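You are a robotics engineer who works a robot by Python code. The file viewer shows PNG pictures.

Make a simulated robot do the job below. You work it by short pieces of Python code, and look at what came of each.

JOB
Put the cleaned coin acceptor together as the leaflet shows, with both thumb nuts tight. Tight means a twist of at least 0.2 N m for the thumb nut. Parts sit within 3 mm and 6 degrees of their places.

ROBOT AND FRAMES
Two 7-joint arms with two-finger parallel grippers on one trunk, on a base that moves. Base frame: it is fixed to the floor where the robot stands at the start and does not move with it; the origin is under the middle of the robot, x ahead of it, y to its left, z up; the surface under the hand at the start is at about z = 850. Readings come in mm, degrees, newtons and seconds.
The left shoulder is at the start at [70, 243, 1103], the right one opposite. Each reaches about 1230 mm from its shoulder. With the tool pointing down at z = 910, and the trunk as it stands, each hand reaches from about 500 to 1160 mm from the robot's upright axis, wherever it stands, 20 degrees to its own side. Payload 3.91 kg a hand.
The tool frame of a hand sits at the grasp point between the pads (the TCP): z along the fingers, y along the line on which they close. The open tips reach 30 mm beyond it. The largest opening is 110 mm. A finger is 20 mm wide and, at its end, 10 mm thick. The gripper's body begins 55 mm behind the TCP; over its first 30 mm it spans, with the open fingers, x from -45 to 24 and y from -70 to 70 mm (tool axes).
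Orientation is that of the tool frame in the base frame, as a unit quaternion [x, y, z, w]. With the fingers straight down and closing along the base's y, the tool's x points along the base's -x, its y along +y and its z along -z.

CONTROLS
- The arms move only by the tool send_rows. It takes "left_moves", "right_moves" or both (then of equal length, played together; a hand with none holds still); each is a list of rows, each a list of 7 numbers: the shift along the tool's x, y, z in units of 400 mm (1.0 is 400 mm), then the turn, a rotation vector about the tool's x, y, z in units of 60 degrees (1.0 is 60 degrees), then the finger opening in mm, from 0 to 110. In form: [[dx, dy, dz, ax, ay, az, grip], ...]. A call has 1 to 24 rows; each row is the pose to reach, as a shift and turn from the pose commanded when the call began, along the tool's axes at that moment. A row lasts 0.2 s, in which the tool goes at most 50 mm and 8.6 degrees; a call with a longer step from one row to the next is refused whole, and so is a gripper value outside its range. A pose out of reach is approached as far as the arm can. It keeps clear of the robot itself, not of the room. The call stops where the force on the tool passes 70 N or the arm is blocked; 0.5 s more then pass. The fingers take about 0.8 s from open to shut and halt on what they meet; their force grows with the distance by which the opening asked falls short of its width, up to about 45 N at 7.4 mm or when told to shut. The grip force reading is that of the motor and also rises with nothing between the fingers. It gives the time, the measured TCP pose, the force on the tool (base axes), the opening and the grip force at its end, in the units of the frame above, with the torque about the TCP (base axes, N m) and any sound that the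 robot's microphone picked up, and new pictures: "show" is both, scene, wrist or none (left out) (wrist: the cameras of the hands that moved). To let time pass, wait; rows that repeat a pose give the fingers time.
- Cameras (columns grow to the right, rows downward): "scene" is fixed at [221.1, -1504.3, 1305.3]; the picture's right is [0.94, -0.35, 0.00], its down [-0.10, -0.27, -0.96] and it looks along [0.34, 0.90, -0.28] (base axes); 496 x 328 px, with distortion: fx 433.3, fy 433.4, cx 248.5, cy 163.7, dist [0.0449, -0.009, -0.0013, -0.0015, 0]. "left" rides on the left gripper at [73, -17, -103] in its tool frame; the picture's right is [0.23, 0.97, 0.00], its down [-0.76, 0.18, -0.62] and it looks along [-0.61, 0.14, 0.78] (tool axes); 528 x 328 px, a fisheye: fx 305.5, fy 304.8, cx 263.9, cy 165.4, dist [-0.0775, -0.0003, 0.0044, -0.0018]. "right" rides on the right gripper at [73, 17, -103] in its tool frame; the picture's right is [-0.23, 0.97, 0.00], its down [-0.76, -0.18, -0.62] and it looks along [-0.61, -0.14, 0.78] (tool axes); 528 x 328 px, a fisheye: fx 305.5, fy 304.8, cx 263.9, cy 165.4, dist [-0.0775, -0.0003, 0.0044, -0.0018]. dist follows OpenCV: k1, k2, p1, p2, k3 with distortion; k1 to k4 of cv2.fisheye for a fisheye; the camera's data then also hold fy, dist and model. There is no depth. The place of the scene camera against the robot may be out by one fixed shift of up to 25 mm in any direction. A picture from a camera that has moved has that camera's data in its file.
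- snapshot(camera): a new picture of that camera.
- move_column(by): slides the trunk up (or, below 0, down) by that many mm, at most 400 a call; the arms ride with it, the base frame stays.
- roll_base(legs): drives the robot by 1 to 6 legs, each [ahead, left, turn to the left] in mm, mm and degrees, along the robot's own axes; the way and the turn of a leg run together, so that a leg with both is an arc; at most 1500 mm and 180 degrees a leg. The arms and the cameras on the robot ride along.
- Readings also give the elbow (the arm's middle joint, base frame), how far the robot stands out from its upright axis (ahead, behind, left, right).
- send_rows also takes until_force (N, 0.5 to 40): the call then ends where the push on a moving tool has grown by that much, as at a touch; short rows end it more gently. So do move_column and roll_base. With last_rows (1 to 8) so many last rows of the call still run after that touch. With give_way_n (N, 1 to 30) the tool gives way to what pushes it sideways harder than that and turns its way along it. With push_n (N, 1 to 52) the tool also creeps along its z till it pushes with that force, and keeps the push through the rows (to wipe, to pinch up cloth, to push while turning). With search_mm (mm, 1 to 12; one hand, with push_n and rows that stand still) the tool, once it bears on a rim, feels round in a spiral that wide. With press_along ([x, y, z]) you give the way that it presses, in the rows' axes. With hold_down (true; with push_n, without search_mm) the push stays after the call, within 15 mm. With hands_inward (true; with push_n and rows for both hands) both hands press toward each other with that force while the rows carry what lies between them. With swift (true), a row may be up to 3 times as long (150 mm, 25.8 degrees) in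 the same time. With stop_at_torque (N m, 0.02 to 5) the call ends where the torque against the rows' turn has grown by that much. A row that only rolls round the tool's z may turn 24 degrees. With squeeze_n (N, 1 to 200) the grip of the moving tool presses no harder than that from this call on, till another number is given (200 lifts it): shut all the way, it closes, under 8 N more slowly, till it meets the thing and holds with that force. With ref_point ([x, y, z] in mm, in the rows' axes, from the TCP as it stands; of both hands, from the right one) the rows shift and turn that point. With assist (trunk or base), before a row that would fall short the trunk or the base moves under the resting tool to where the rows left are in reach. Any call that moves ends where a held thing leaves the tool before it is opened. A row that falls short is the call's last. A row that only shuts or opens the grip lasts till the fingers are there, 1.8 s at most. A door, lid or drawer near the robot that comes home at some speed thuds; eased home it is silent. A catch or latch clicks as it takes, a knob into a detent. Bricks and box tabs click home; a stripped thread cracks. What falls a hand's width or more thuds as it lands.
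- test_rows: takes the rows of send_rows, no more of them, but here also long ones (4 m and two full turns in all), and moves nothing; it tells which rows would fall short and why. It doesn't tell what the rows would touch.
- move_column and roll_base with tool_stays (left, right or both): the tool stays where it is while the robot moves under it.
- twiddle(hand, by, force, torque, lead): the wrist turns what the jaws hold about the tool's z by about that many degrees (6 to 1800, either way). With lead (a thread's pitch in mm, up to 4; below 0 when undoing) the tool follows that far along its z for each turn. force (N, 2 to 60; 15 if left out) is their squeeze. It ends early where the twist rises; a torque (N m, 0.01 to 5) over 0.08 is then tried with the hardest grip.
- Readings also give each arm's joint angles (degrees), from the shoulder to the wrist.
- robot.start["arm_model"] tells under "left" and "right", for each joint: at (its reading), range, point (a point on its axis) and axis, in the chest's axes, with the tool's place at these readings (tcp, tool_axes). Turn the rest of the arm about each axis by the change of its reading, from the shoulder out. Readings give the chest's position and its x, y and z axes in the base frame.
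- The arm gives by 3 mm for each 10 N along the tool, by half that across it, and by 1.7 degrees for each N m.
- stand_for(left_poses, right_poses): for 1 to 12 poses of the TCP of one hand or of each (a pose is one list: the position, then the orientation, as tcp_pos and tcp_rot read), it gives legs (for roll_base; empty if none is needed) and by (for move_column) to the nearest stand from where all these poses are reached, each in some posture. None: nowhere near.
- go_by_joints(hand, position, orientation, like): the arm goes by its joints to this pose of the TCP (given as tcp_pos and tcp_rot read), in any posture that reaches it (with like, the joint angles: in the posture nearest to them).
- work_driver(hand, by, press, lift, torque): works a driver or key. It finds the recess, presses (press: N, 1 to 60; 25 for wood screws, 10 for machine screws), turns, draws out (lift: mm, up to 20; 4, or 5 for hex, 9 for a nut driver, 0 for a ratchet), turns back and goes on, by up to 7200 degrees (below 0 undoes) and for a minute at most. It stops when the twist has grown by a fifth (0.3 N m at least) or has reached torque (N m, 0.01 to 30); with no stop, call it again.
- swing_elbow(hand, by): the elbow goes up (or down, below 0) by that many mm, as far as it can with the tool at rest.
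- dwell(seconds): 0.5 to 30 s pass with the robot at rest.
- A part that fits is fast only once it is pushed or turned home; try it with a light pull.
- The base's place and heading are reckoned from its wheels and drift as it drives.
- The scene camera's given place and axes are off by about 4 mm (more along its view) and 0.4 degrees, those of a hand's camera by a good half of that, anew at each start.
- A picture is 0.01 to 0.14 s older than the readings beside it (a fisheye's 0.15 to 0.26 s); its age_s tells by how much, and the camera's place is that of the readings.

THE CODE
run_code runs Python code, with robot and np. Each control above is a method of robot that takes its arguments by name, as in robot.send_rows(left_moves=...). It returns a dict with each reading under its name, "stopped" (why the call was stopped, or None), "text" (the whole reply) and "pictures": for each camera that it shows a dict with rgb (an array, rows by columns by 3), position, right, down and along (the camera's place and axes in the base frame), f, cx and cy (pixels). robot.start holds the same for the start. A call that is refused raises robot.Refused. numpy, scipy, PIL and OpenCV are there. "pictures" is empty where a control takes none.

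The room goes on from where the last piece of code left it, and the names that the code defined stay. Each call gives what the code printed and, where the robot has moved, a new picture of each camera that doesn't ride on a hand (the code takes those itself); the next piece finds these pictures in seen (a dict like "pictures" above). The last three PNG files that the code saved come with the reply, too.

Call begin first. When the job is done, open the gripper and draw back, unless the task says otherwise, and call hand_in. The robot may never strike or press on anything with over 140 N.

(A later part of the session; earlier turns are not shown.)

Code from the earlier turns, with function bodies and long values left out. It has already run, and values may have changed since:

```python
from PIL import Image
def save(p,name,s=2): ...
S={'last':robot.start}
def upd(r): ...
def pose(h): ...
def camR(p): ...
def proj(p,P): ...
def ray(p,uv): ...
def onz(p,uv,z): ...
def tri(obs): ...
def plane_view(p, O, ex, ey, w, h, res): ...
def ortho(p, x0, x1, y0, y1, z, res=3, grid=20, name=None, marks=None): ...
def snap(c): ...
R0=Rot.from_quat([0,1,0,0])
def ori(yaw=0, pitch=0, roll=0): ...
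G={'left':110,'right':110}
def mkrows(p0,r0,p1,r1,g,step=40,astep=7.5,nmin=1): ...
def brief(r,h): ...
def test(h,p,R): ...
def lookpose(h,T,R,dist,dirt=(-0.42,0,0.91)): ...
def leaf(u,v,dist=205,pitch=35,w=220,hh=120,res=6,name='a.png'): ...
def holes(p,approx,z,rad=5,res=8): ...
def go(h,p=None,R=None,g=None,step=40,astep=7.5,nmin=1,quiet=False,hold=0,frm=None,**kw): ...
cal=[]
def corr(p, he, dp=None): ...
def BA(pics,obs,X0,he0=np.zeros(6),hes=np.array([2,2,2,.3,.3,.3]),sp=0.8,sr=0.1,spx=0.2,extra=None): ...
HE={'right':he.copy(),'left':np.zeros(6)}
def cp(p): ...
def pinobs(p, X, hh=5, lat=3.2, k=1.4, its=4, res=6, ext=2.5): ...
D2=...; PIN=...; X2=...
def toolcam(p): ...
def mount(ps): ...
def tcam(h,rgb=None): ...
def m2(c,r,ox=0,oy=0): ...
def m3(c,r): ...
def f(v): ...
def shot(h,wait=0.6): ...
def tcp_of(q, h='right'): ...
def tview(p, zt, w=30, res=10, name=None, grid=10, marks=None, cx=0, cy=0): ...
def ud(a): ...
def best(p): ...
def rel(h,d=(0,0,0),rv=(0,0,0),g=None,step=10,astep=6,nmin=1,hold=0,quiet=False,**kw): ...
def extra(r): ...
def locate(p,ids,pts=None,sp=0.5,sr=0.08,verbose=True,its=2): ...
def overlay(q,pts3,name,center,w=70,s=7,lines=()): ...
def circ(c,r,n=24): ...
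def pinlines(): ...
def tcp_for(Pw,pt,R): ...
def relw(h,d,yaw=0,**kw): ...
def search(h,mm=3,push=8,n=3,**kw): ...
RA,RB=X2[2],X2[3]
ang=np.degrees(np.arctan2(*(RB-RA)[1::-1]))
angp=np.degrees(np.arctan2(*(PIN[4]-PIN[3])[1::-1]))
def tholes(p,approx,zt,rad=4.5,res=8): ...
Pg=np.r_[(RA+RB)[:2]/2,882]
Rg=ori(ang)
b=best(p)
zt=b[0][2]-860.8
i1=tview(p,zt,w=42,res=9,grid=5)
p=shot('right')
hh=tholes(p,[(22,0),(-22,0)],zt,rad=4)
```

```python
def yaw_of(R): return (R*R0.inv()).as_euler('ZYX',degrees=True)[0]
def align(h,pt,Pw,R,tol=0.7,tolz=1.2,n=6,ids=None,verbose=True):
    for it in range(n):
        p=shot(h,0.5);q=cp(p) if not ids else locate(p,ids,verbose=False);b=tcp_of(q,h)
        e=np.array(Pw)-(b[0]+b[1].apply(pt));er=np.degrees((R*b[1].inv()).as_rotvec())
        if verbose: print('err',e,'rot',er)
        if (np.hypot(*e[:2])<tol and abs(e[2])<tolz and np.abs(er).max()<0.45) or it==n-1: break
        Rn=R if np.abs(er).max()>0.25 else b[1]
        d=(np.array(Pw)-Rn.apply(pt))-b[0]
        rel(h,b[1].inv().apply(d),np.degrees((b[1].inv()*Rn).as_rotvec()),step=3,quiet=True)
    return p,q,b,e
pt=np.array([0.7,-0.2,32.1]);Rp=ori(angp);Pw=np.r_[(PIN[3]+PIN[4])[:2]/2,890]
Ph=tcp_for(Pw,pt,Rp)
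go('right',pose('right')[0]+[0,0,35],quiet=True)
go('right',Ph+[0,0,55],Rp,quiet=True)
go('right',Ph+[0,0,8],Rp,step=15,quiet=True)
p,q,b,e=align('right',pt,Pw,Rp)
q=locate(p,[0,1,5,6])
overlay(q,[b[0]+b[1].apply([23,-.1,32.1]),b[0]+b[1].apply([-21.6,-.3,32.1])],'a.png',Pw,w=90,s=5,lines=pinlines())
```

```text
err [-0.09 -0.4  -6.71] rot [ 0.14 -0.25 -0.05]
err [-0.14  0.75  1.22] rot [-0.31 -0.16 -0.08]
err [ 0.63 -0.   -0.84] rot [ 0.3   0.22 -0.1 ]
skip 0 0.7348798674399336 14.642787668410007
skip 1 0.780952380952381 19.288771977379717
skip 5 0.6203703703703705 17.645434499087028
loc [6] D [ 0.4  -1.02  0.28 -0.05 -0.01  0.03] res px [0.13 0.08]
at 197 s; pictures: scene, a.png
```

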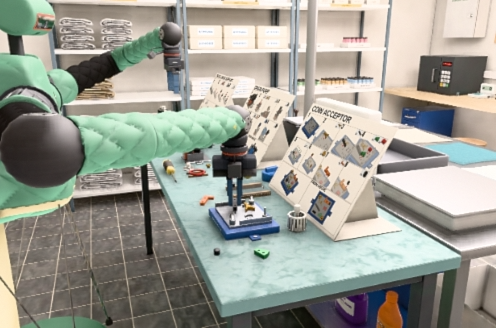

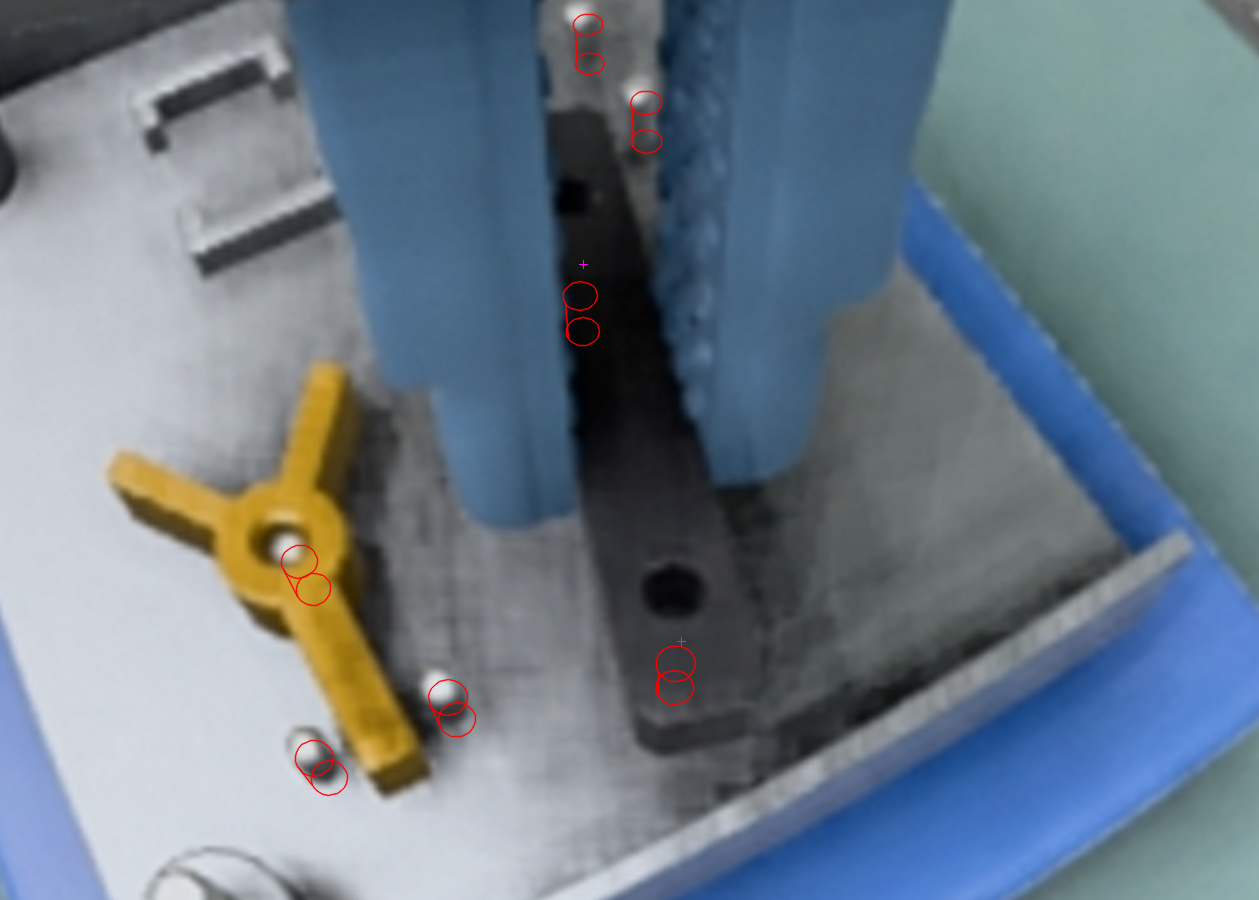

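```python
relw('right',(0.5,0,-8),step=1,until_force=4)
r=search('right',3,8)
p=shot('right');q=cp(p);b=tcp_of(q);print(b[0]+b[1].apply(pt),Pw,S['last']['right_mean force'])
overlay(q,[],'a.png',Pw,w=90,s=5,lines=pinlines())
```

```text
right t199.2 pos [ 567.2 -488.1  918.2] ypr [-107.25    0.07    0.09] F [1.3, 1.8, -1.2] T [0.06, 0.0, 0.01] open 10.9 gf 30.9 stop stopped in row 8 (right hand): the force on the tool changed by as much as was asked; the commanded pose now lies on the row's line, as far along as the tool got 
right t205.6 pos [ 565.6 -487.2  912.4] ypr [-107.4    -0.38    0.84] F [2.7, 1.9, 1.1] T [0.02, -0.05, 0.02] open 10.8 gf 31.8 stop stopped in row 3 (right hand): it sank and bears again, or is held from two sides; the commanded pose is now the measured one 
   | the right tool went since the first touch: [-1.5, 0.4, 0.4]
[ 566.54 -485.89  879.6 ] [ 567.7  -486.64  890.  ] [2.45, -0.17, 1.38]
at 206 s; pictures: scene, a.png
```

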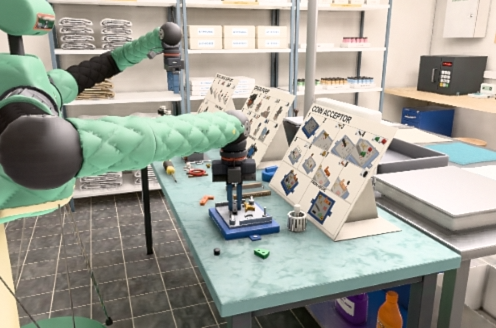

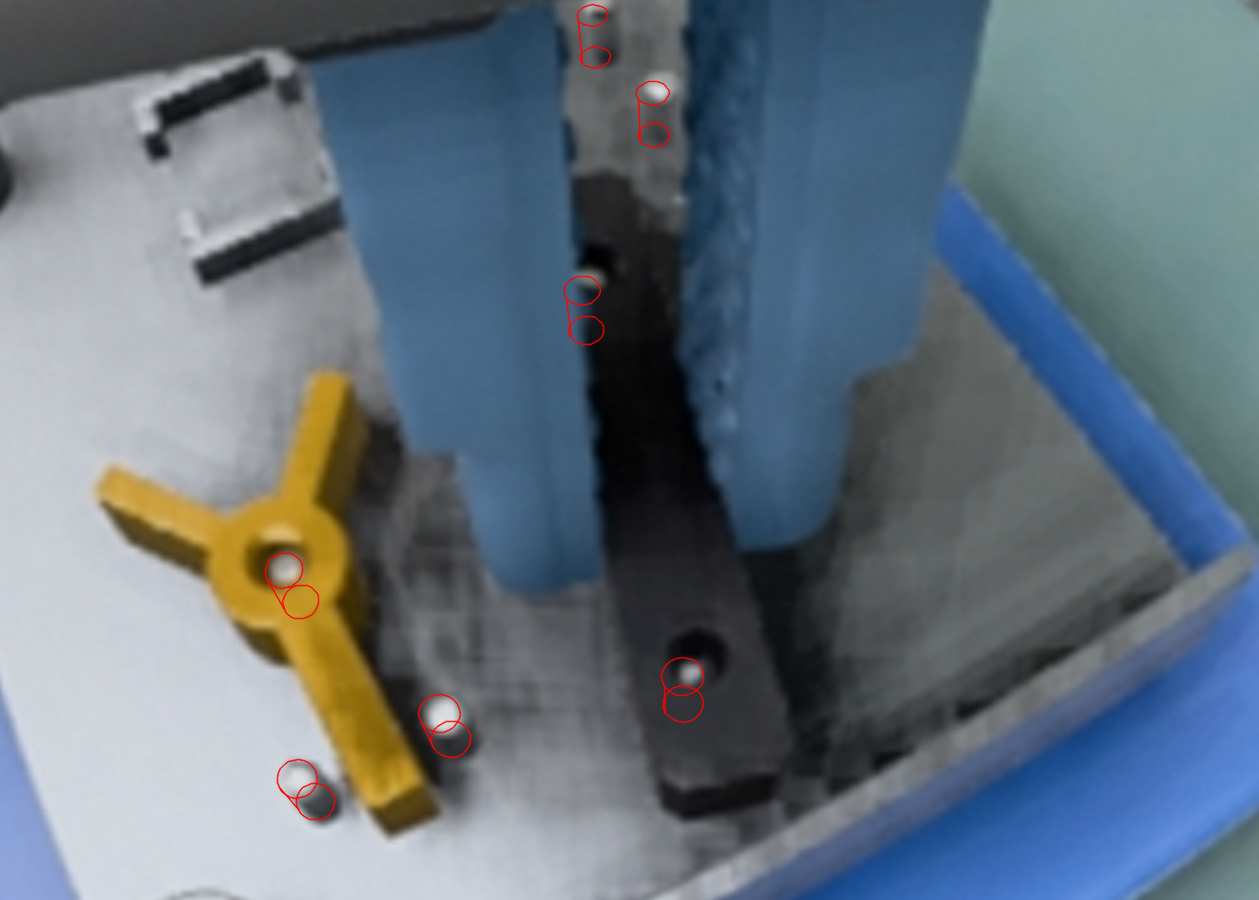

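```python
relw('right',(0.7,0,-4),step=0.7,until_force=7)
p=shot('right');b=best(p);print(b[0]+b[1].apply(pt),S['last']['right_mean force'])
rel('right',g=19,hold=1,quiet=True)
rel('right',(0,0,-20),step=4,quiet=True)
rel('right',(0,0,-30),step=15,g=70,quiet=True)
R=ori(-45,12);go('right',lookpose('right',[570,-495,880],R,215,(-0.45,0,0.89)),R,g=110,quiet=True)
p=shot('right');q=cp(p);ortho(q,520,640,-590,-440,887.9,8,10,'a.png',marks=PIN)
GA,GB=X2[0],X2[1]
Image.fromarray(np.hstack([ortho(corr(cal[k],HE['right'],D2[k]),535,590,-720,-665,860.8,12,5) for k in (1,9)])).save('b.png')
```

```text
right t207.8 pos [ 565.6 -487.1  912.1] ypr [-107.4    -0.21    0.87] F [3.8, 0.2, -0.2] T [-0.01, -0.09, 0.02] open 10.8 gf 31.1 stop stopped in row 5 (right hand): the force on the tool changed by as much as was asked; the commanded pose now lies on the row's line, as far along as the tool got 
[ 566.55 -485.92  879.63] [3.44, -0.08, 0.0]
at 214 s; pictures: scene, a.png, b.png
```

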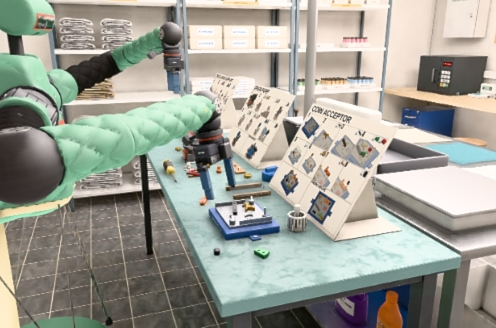

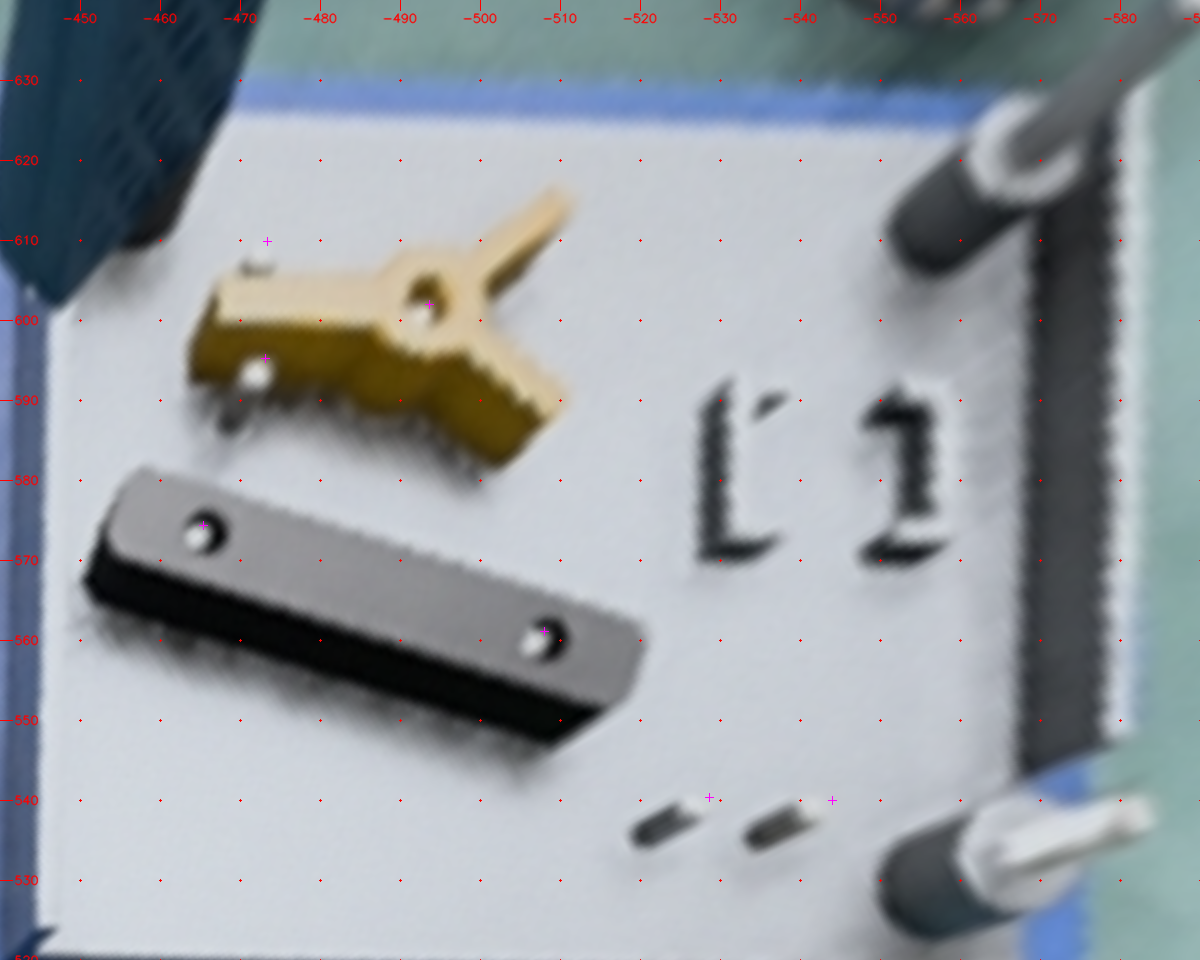

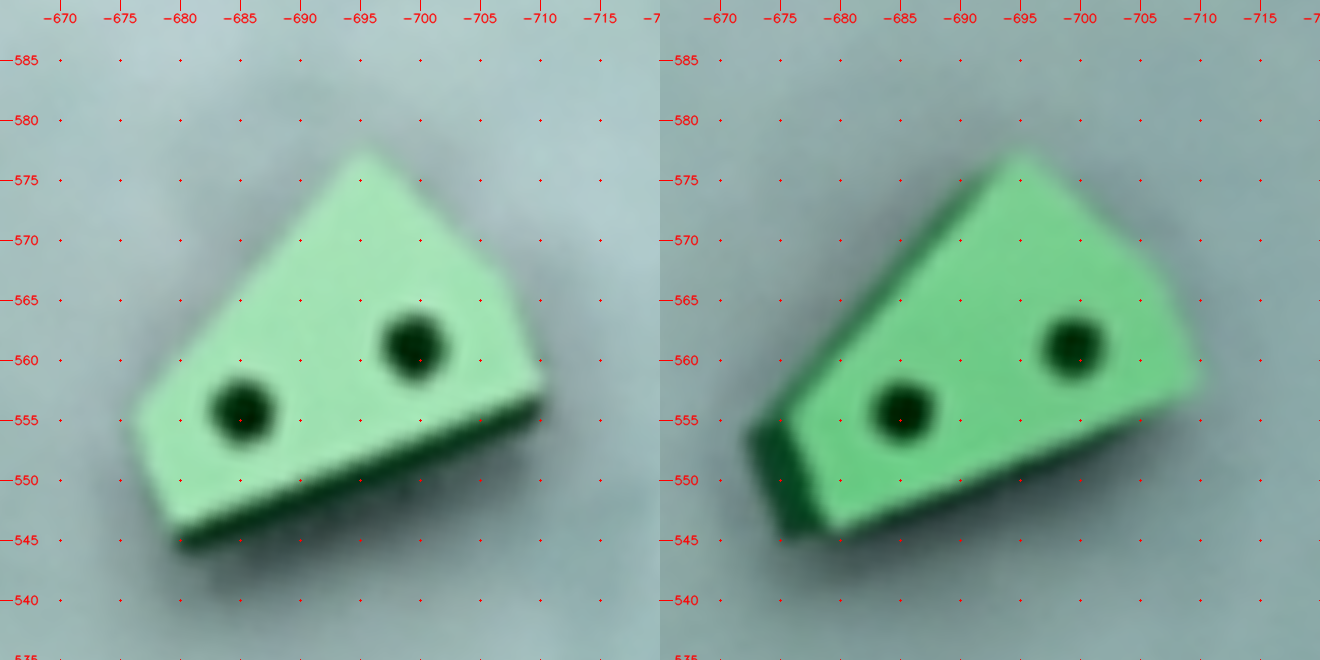

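```python
angG=np.degrees(np.arctan2(*(GB-GA)[1::-1]));angGp=np.degrees(np.arctan2(*(PIN[6]-PIN[5])[1::-1]));print(angG,angGp)
Pg=np.r_[((GA+GB)/2+6*ud(angG)+5.05*ud(angG+90))[:2],882];Rg=ori(angG)
go('right',[550,-600,985],ori(-60),quiet=True)
go('right',Pg+[0,0,60],Rg,g=40,quiet=True)
go('right',Pg+[0,0,15],Rg,step=15,quiet=True)
p=shot('right');b=best(p);zt=b[0][2]-860.8;hh=tholes(p,[(13.6,-5),(-1.6,-5)],zt);print(b[0],zt,hh,np.linalg.norm(hh[0]-hh[1]))
def descend(h,dxy,ztarget,force=4,tol=0.8):
    p=shot(h,0.5);b=best(p)
    r=rel(h,(dxy[0],dxy[1],b[0][2]-ztarget-0.5),step=2,until_force=force,quiet=True)
    for it in range(3):
        p=shot(h,0.5);b=best(p)
        if r['stopped'] or abs(b[0][2]-ztarget)<tol: break
        r=rel(h,(0,0,b[0][2]-ztarget),step=1,until_force=force,quiet=True)
    print('at',b[0]);return p,b
d=hh.mean(0)-[6,-5.05]
p,b=descend('right',d,882)
zt=b[0][2]-860.8;hh=tholes(p,[(13.6,-5),(-1.6,-5)],zt);print(hh)
tview(p,zt,w=35,res=11,name='a.png',grid=5,marks=hh)
```

```text
-69.10880727069637 -91.36935561382212
[ 562.49 -698.75  896.67] 35.86991676188313 [[14.72 -1.7 ]
 [-0.7  -1.77]] 15.418047324942918
at [ 565.88 -697.12  882.96]
[[14.83 -5.7 ]
 [-0.57 -5.72]]
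at 226 s; pictures: scene, a.png
```

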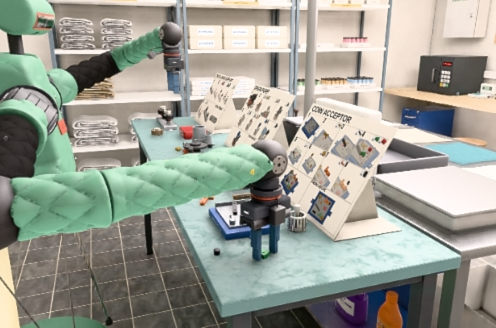

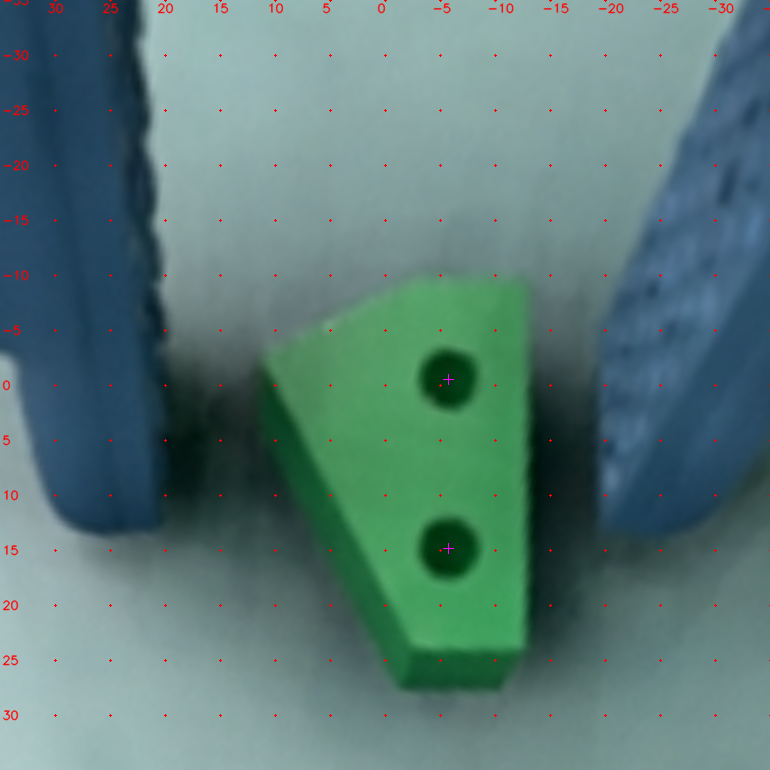

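```python
rel('right',(0.5,-0.6,0.5),g=34,quiet=True)
rel('right',g=0,squeeze_n=30,hold=2)
p=shot('right');b=best(p);zt=b[0][2]-860.8;print(b[0],zt)
i1=tview(p,zt,w=35,res=10,grid=5)
rel('right',(0,0,-60),step=12,quiet=True)
p=shot('right');hh=tholes(p,[(14,-5),(-1,-5)],zt,rad=4);print(hh,np.linalg.norm(hh[0]-hh[1]))
Image.fromarray(np.hstack([i1,tview(p,zt,w=35,res=10,grid=5,marks=hh)])).save('a.png')
```

```text
right t228.2 pos [ 564.4 -696.6  880.9] ypr [-68.97  -0.06   0.09] F [0.8, -0.1, 0.7] T [-0.02, -0.01, 0.0] open 23.1 gf 25.9 stop None 
[ 564.75 -697.4   881.37] 20.56666271185543
[[14.2  -5.06]
 [-1.14 -5.12]] 15.330605653711542
at 231 s; pictures: scene, a.png
```

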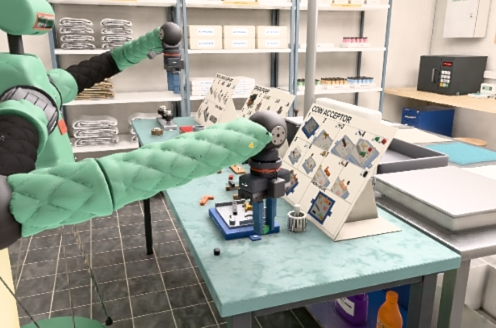

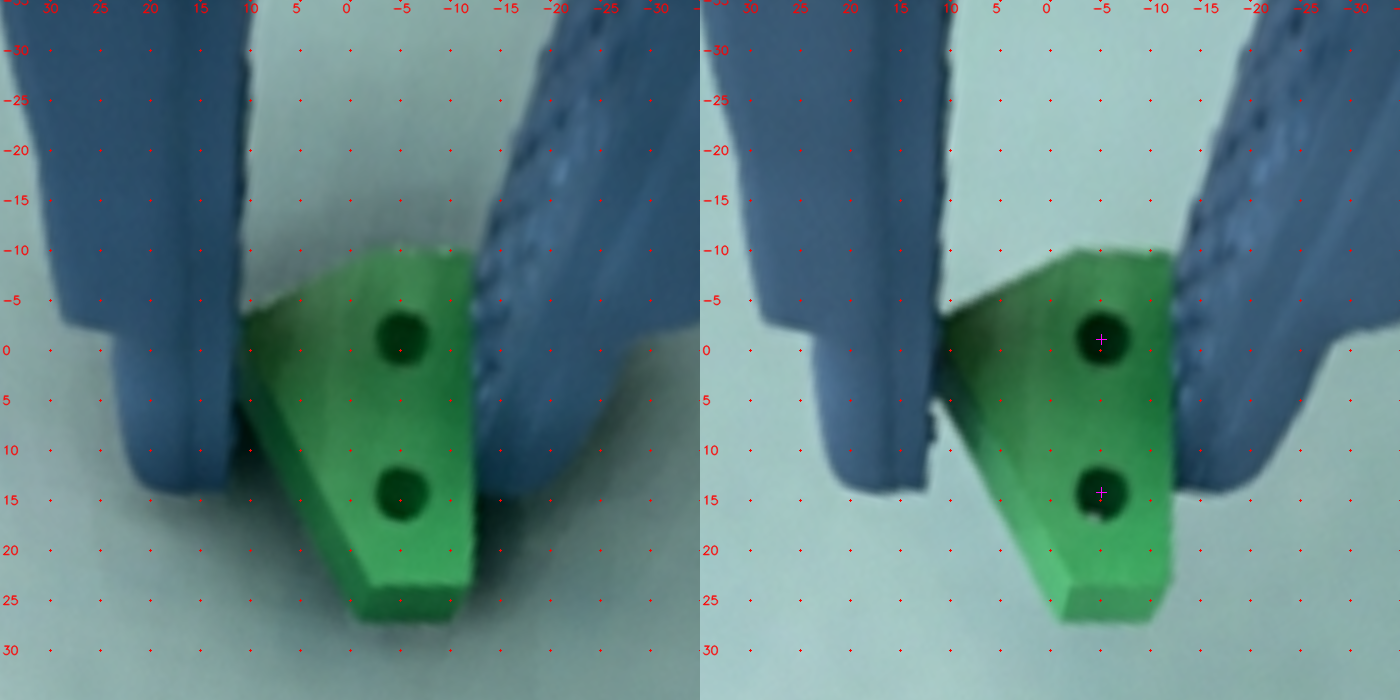

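```python
pt=np.array([6.9,-5.1,30.7]);Rp=ori(angGp);Pw=np.r_[(PIN[5]+PIN[6])[:2]/2,890]
Ph=tcp_for(Pw,pt,Rp)
go('right',pose('right')[0]+[0,0,35],quiet=True)
go('right',Ph+[0,0,55],Rp,quiet=True)
go('right',Ph+[0,0,10],Rp,step=15,quiet=True)
p,q,b,e=align('right',pt,Pw,Rp)
overlay(q,[b[0]+b[1].apply([14.2,-5.1,30.7]),b[0]+b[1].apply([-1.1,-5.1,30.7])],'a.png',Pw,w=90,s=5,lines=pinlines())
```

```text
err [ -2.41   0.96 -10.94] rot [ 0.03 -0.11 -0.27]
err [ 0.1  -0.3  -0.46] rot [-0.01 -0.07  0.14]
at 236 s; pictures: scene, a.png
```

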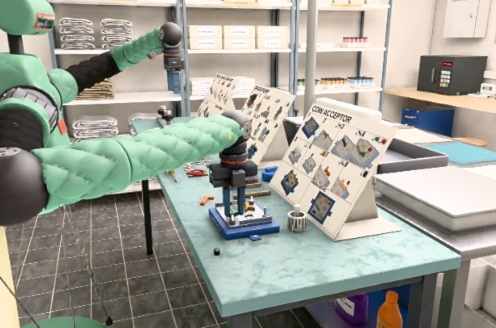

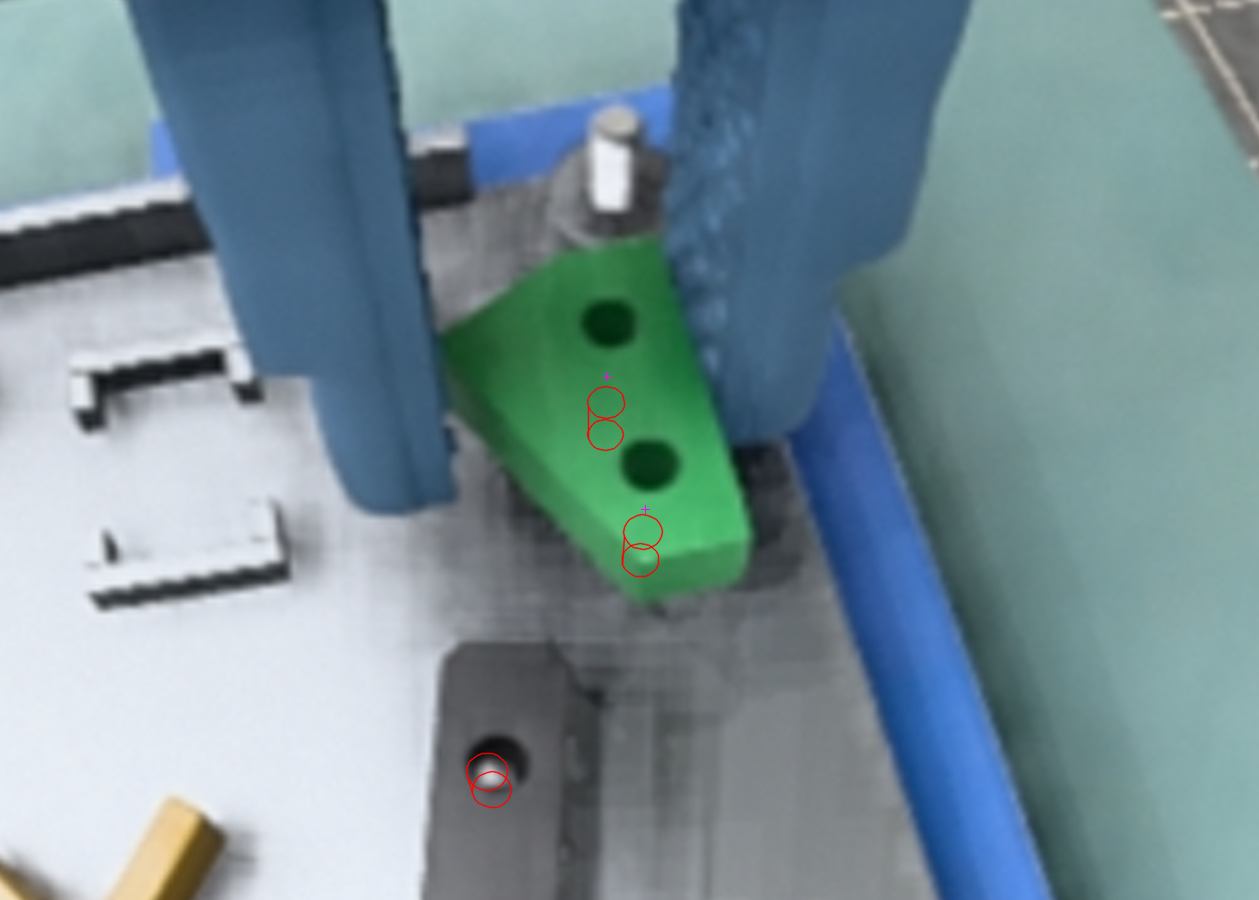

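```python
def push(h,f=8,n=12,**kw):
    r=upd(robot.send_rows(**{h+'_moves':[[0,0,0,0,0,0,G[h]]]*n},push_n=f,**kw));brief(r,h);extra(r);return r
relw('right',(0,-0.2,-13),step=1,until_force=4)
r=push('right',8)
p=shot('right');q=cp(p);b=tcp_of(q);print(b[0]+b[1].apply(pt),Pw,S['last']['right_mean force'])
overlay(q,[],'a.png',Pw,w=90,s=5,lines=pinlines())
```

```text
right t238.5 pos [ 545.2 -542.2  912. ] ypr [-91.62  -0.16  -0.16] F [-0.8, 1.7, 0.0] T [0.11, 0.02, -0.03] open 23.1 gf 25.7 stop stopped in row 10 (right hand): the force on the tool changed by as much as was asked; the commanded pose now lies on the row's line, as far along as the tool got 
right t241.0 pos [ 544.9 -542.3  909.3] ypr [-91.46  -0.16  -0.  ] F [-1.4, 1.4, 7.3] T [0.06, 0.03, 0.04] open 23.1 gf 26.3 stop None 
[ 540.84 -535.5   878.37] [ 540.19 -536.31  890.  ] [-1.81, 1.54, 7.34]
at 242 s; pictures: scene, a.png
```

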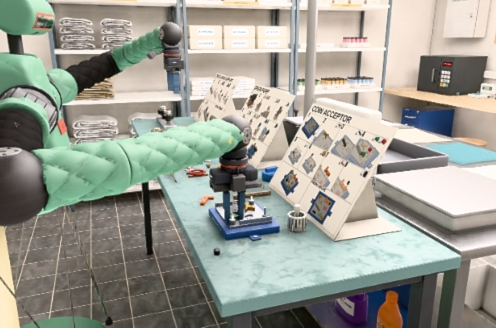

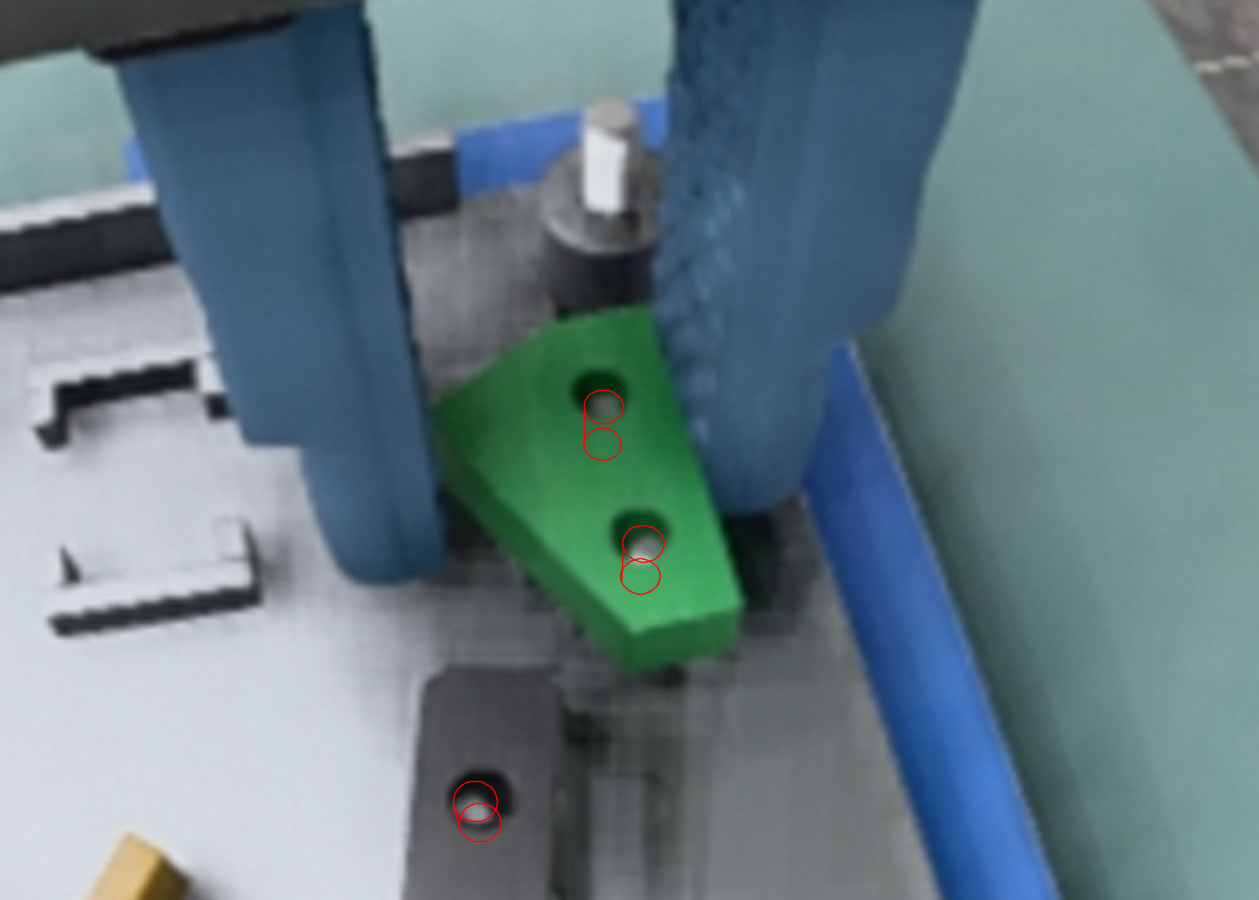

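```python
rel('right',(0,0,-1.5),quiet=True)
rel('right',g=30,hold=1,quiet=True)
rel('right',(0,0,-20),step=4,quiet=True)
rel('right',(0,0,-30),step=15,quiet=True)
pk=[]
for yaw,pitch in [(-90,-10),(0,-10)]:
    R=ori(yaw,pitch);P=lookpose('right',[587,-550,880],R,195,(-0.45,-0.05,0.89));P[2]=max(P[2],965);go('right',P,R,g=90,quiet=True);pk.append(shot('right'))
Image.fromarray(np.hstack([ortho(cp(p),520,640,-590,-515,882.5,9,5) for p in pk])).save('a.png')
go('right',[620,-350,1000],ori(0,0),quiet=True)
rd=[]
for yaw,pitch in [(0,-15),(20,10),(-60,-5)]:
    R=ori(yaw,pitch);P=lookpose('right',[668,-152,860],R,215,(-0.45,-0.05,0.89));P[2]=max(P[2],965);go('right',P,R,g=90,quiet=True);rd.append(shot('right'))
Image.fromarray(np.hstack([ortho(cp(p),635,750,-180,-120,860.8,8,10) for p in rd])).save('b.png')
```

```text
at 262 s; pictures: scene, a.png, b.png
```

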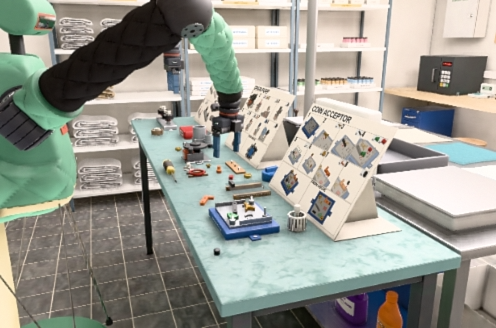

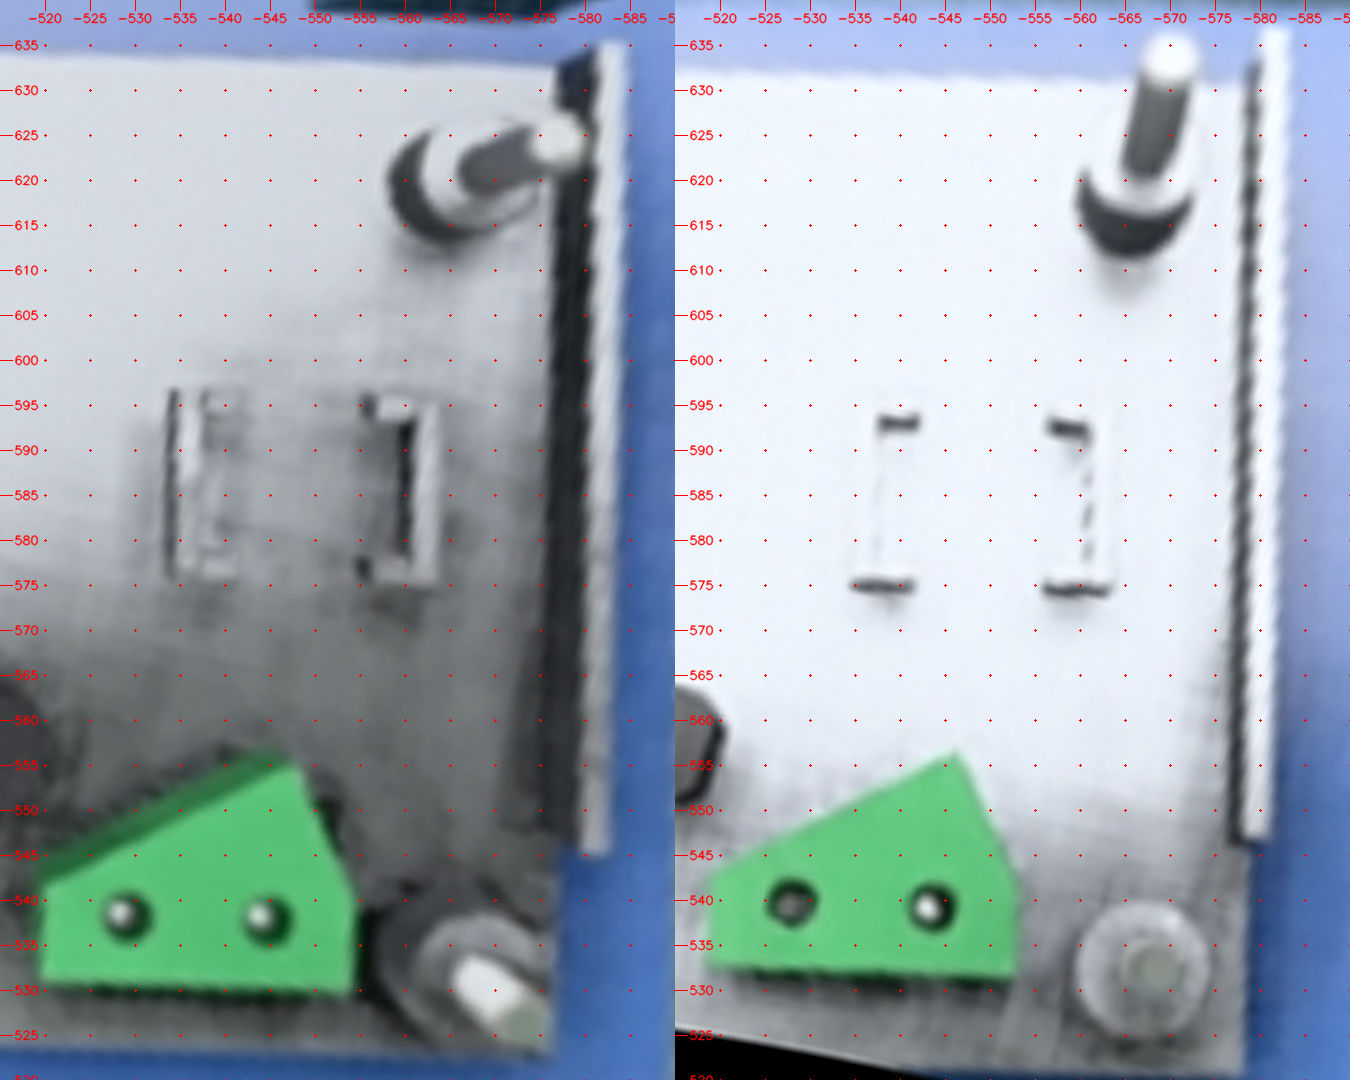

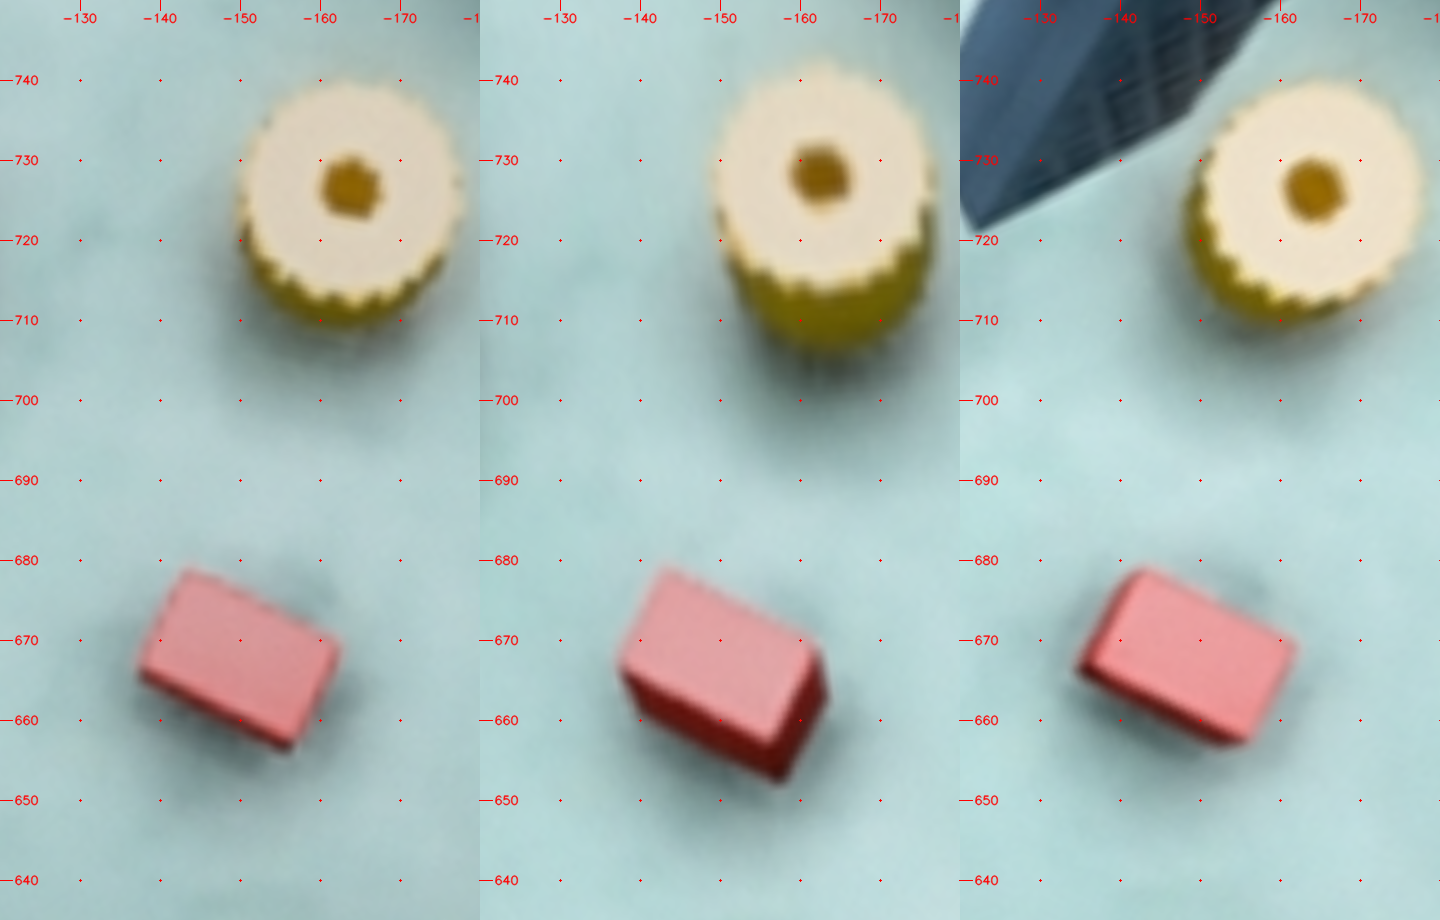

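```python
Pg=np.array([668.4,-149.9,885]);Rg=ori(-115.7)
test('right',Pg+[0,0,60],Rg)
go('right',Pg+[0,0,70],Rg,g=30,quiet=True)
go('right',Pg+[0,0,13],Rg,step=15,quiet=True)
p=shot('right');b=best(p);zt=b[0][2]-860.8;print(b[0],zt)
tview(p,zt,w=30,res=12,name='a.png',grid=5)
```

```text
right hand would fall short: row 5 (row 5: joint 2, 7 at its end (1 is at the shoulder); short by 2.0 mm and 6.0 degrees; another posture of the arm reaches the last pose; with assist the robot looks for a place from which the rows are in reach)
[ 668.93 -150.1   950.35] 89.55032055015533
at 266 s; pictures: scene, a.png
```

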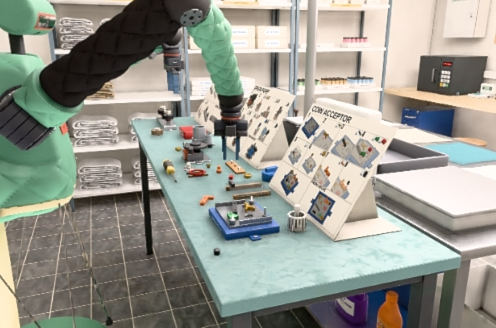

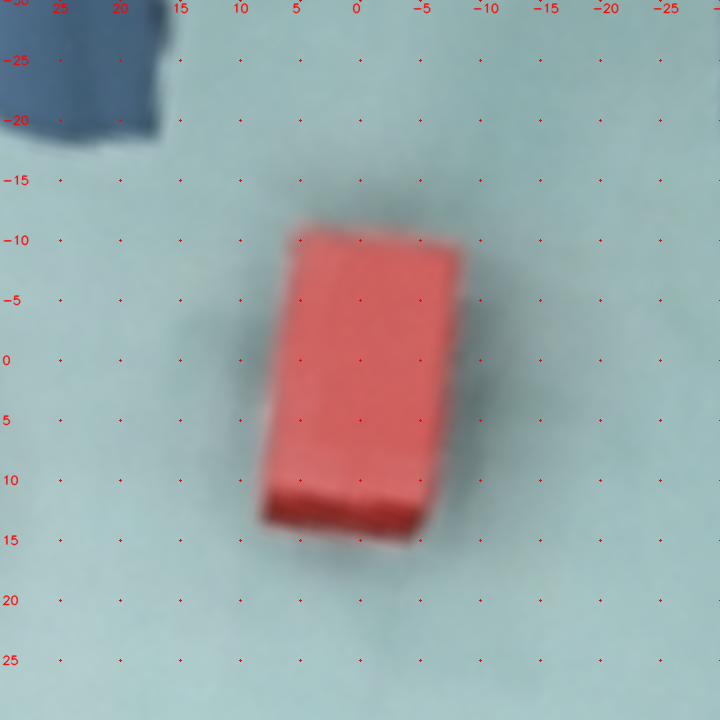

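```python
print(S['last']['text'])
def go(h,p=None,R=None,g=None,step=40,astep=7.5,nmin=1,quiet=False,hold=0,check=True,**kw):
    if g is not None: G[h]=g
    p0,r0=pose(h)
    p=p0 if p is None else np.array(p,float); R=r0 if R is None else R
    if check:
        t=robot.test_rows(**{h+'_moves':mkrows(p0,r0,p,R,G[h],60,12)})['text']
        if 'every row' not in t: raise Exception(t)
    for it in range(10):
        p0,r0=pose(h)
        rows=mkrows(p0,r0,p,R,G[h],step,astep,nmin)
        rows=rows+[rows[-1]]*hold
        r=upd(robot.send_rows(**{h+'_moves':rows[:24]},**kw))
        if r['stopped'] or len(rows)<=24: break
    if not quiet or r['stopped']: brief(r,h)
    extra(r)
    if r['stopped'] and 'until_force' not in kw: raise Exception('stopped')
    return r
go('right',[668,-170,975],ori(-90),check=False)
go('right',[668,-170,975],ori(-10))
Rg=ori(64.3)
go('right',Pg+[0,0,70],Rg)
go('right',Pg+[0,0,13],Rg,step=15)
print(S['last']['right_joint angles'])
p=shot('right');b=best(p);zt=b[0][2]-860.8;print(b[0],zt)
tview(p,zt,w=30,res=12,name='a.png',grid=5)
```

```text
clock: 265.6
left_tcp_pos: [561.0, 251.9, 1135.0]
left_tcp_rot: [0.002, 1.0, 0.0, 0.0]
left_force: [0.5, 0.1, 0.3]
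left_mean force: [0.28, 0.13, -0.21]
left_torque: [-0.01, 0.0, -0.01]
left_opening: 110.0
left_gripper_force: 0.2
left_joint angles: [106.3, 60.2, -80.4, 127.4, 111.0, -103.4, 70.3]
left_elbow: [356.8, 695.5, 1201.5]
right_tcp_pos: [667.9, -150.6, 949.7]
right_tcp_rot: [0.822, 0.569, 0.001, -0.006]
right_force: [-0.4, 0.4, -0.9]
right_mean force: [-0.41, 0.07, 0.42]
right_torque: [0.01, -0.03, -0.03]
right_opening: 30.5
right_gripper_force: 0.0
right_joint angles: [-48.0, 146.5, 41.8, 118.3, 114.3, -57.0, 173.3]
right_elbow: [434.2, -518.2, 1399.5]
trunk travel left (down, up): [-555.0, 385.0]
robot x, y, heading: [1.2, 2.5, 0.3]
stands out: [735.0, 270.0, 777.0, 615.0]
chest position: [8.0, 1.7, 1109.3]
chest axes: [[1.0, 0.0, -0.0085], [0.0, 1.0, -0.0012], [0.0085, 0.0012, 1.0]]
right t266.7 pos [ 669.  -171.   974.1] ypr [-90.08  -0.08  -0.24] F [0.2, -0.6, -0.6] T [0.01, -0.01, 0.01] open 30.5 gf 0.0 stop None 
right t269.4 pos [ 666.9 -171.9  975.3] ypr [-10.33   0.12  -0.1 ] F [-0.3, 0.0, 1.0] T [0.0, 0.0, -0.03] open 30.5 gf 0.0 stop None 
right t272.0 pos [ 669.2 -147.6  956.3] ypr [64.68  0.5   0.36] F [-0.3, -0.1, -0.8] T [-0.02, -0.02, -0.02] open 30.5 gf 0.0 stop None 
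right t273.5 pos [ 667.5 -151.6  897.3] ypr [64.11  0.1  -0.06] F [-0.2, -0.1, 0.4] T [0.02, 0.0, 0.0] open 30.5 gf 0.0 stop None 
[-62.4, 139.8, 54.2, 118.8, 100.8, -65.5, 5.7]
[ 666.83 -151.42  897.98] 37.175440095725435
at 274 s; pictures: scene, a.png
```

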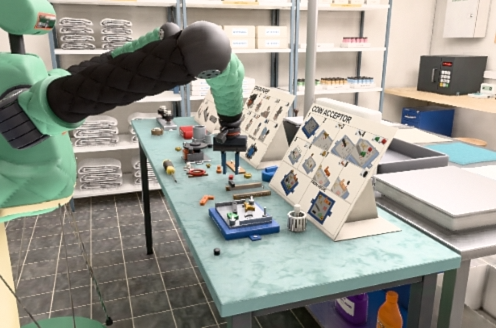

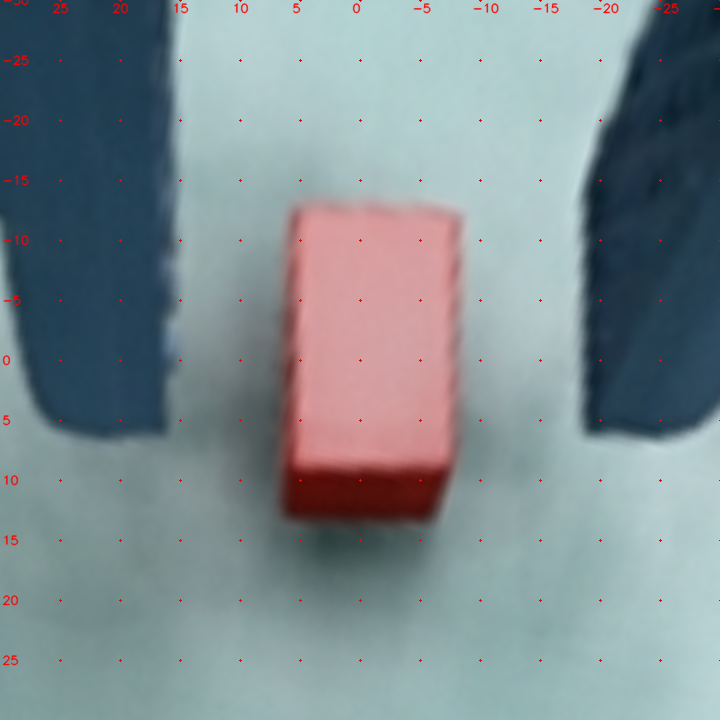

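```python
p,b=descend('right',(-1.9,-1.3),885,tol=0.7)
rel('right',g=0,squeeze_n=22,hold=2)
p=shot('right');b=best(p);zt=b[0][2]-860.8;print(b[0],zt)
i1=tview(p,zt,w=25,res=14,grid=5)
rel('right',(0,0,-70),step=12,quiet=True)
p=shot('right')
Image.fromarray(np.hstack([i1,tview(p,zt,w=25,res=14,grid=5)])).save('a.png')
```

```text
at [ 669.02 -149.74  884.76]
right t278.4 pos [ 669.  -148.7  884.7] ypr [64.17 -0.51  0.05] F [-0.7, -0.3, 0.3] T [0.02, 0.02, 0.0] open 12.9 gf 19.9 stop None 
[ 668.43 -149.25  884.93] 24.13316934397278
at 281 s; pictures: scene, a.png
```

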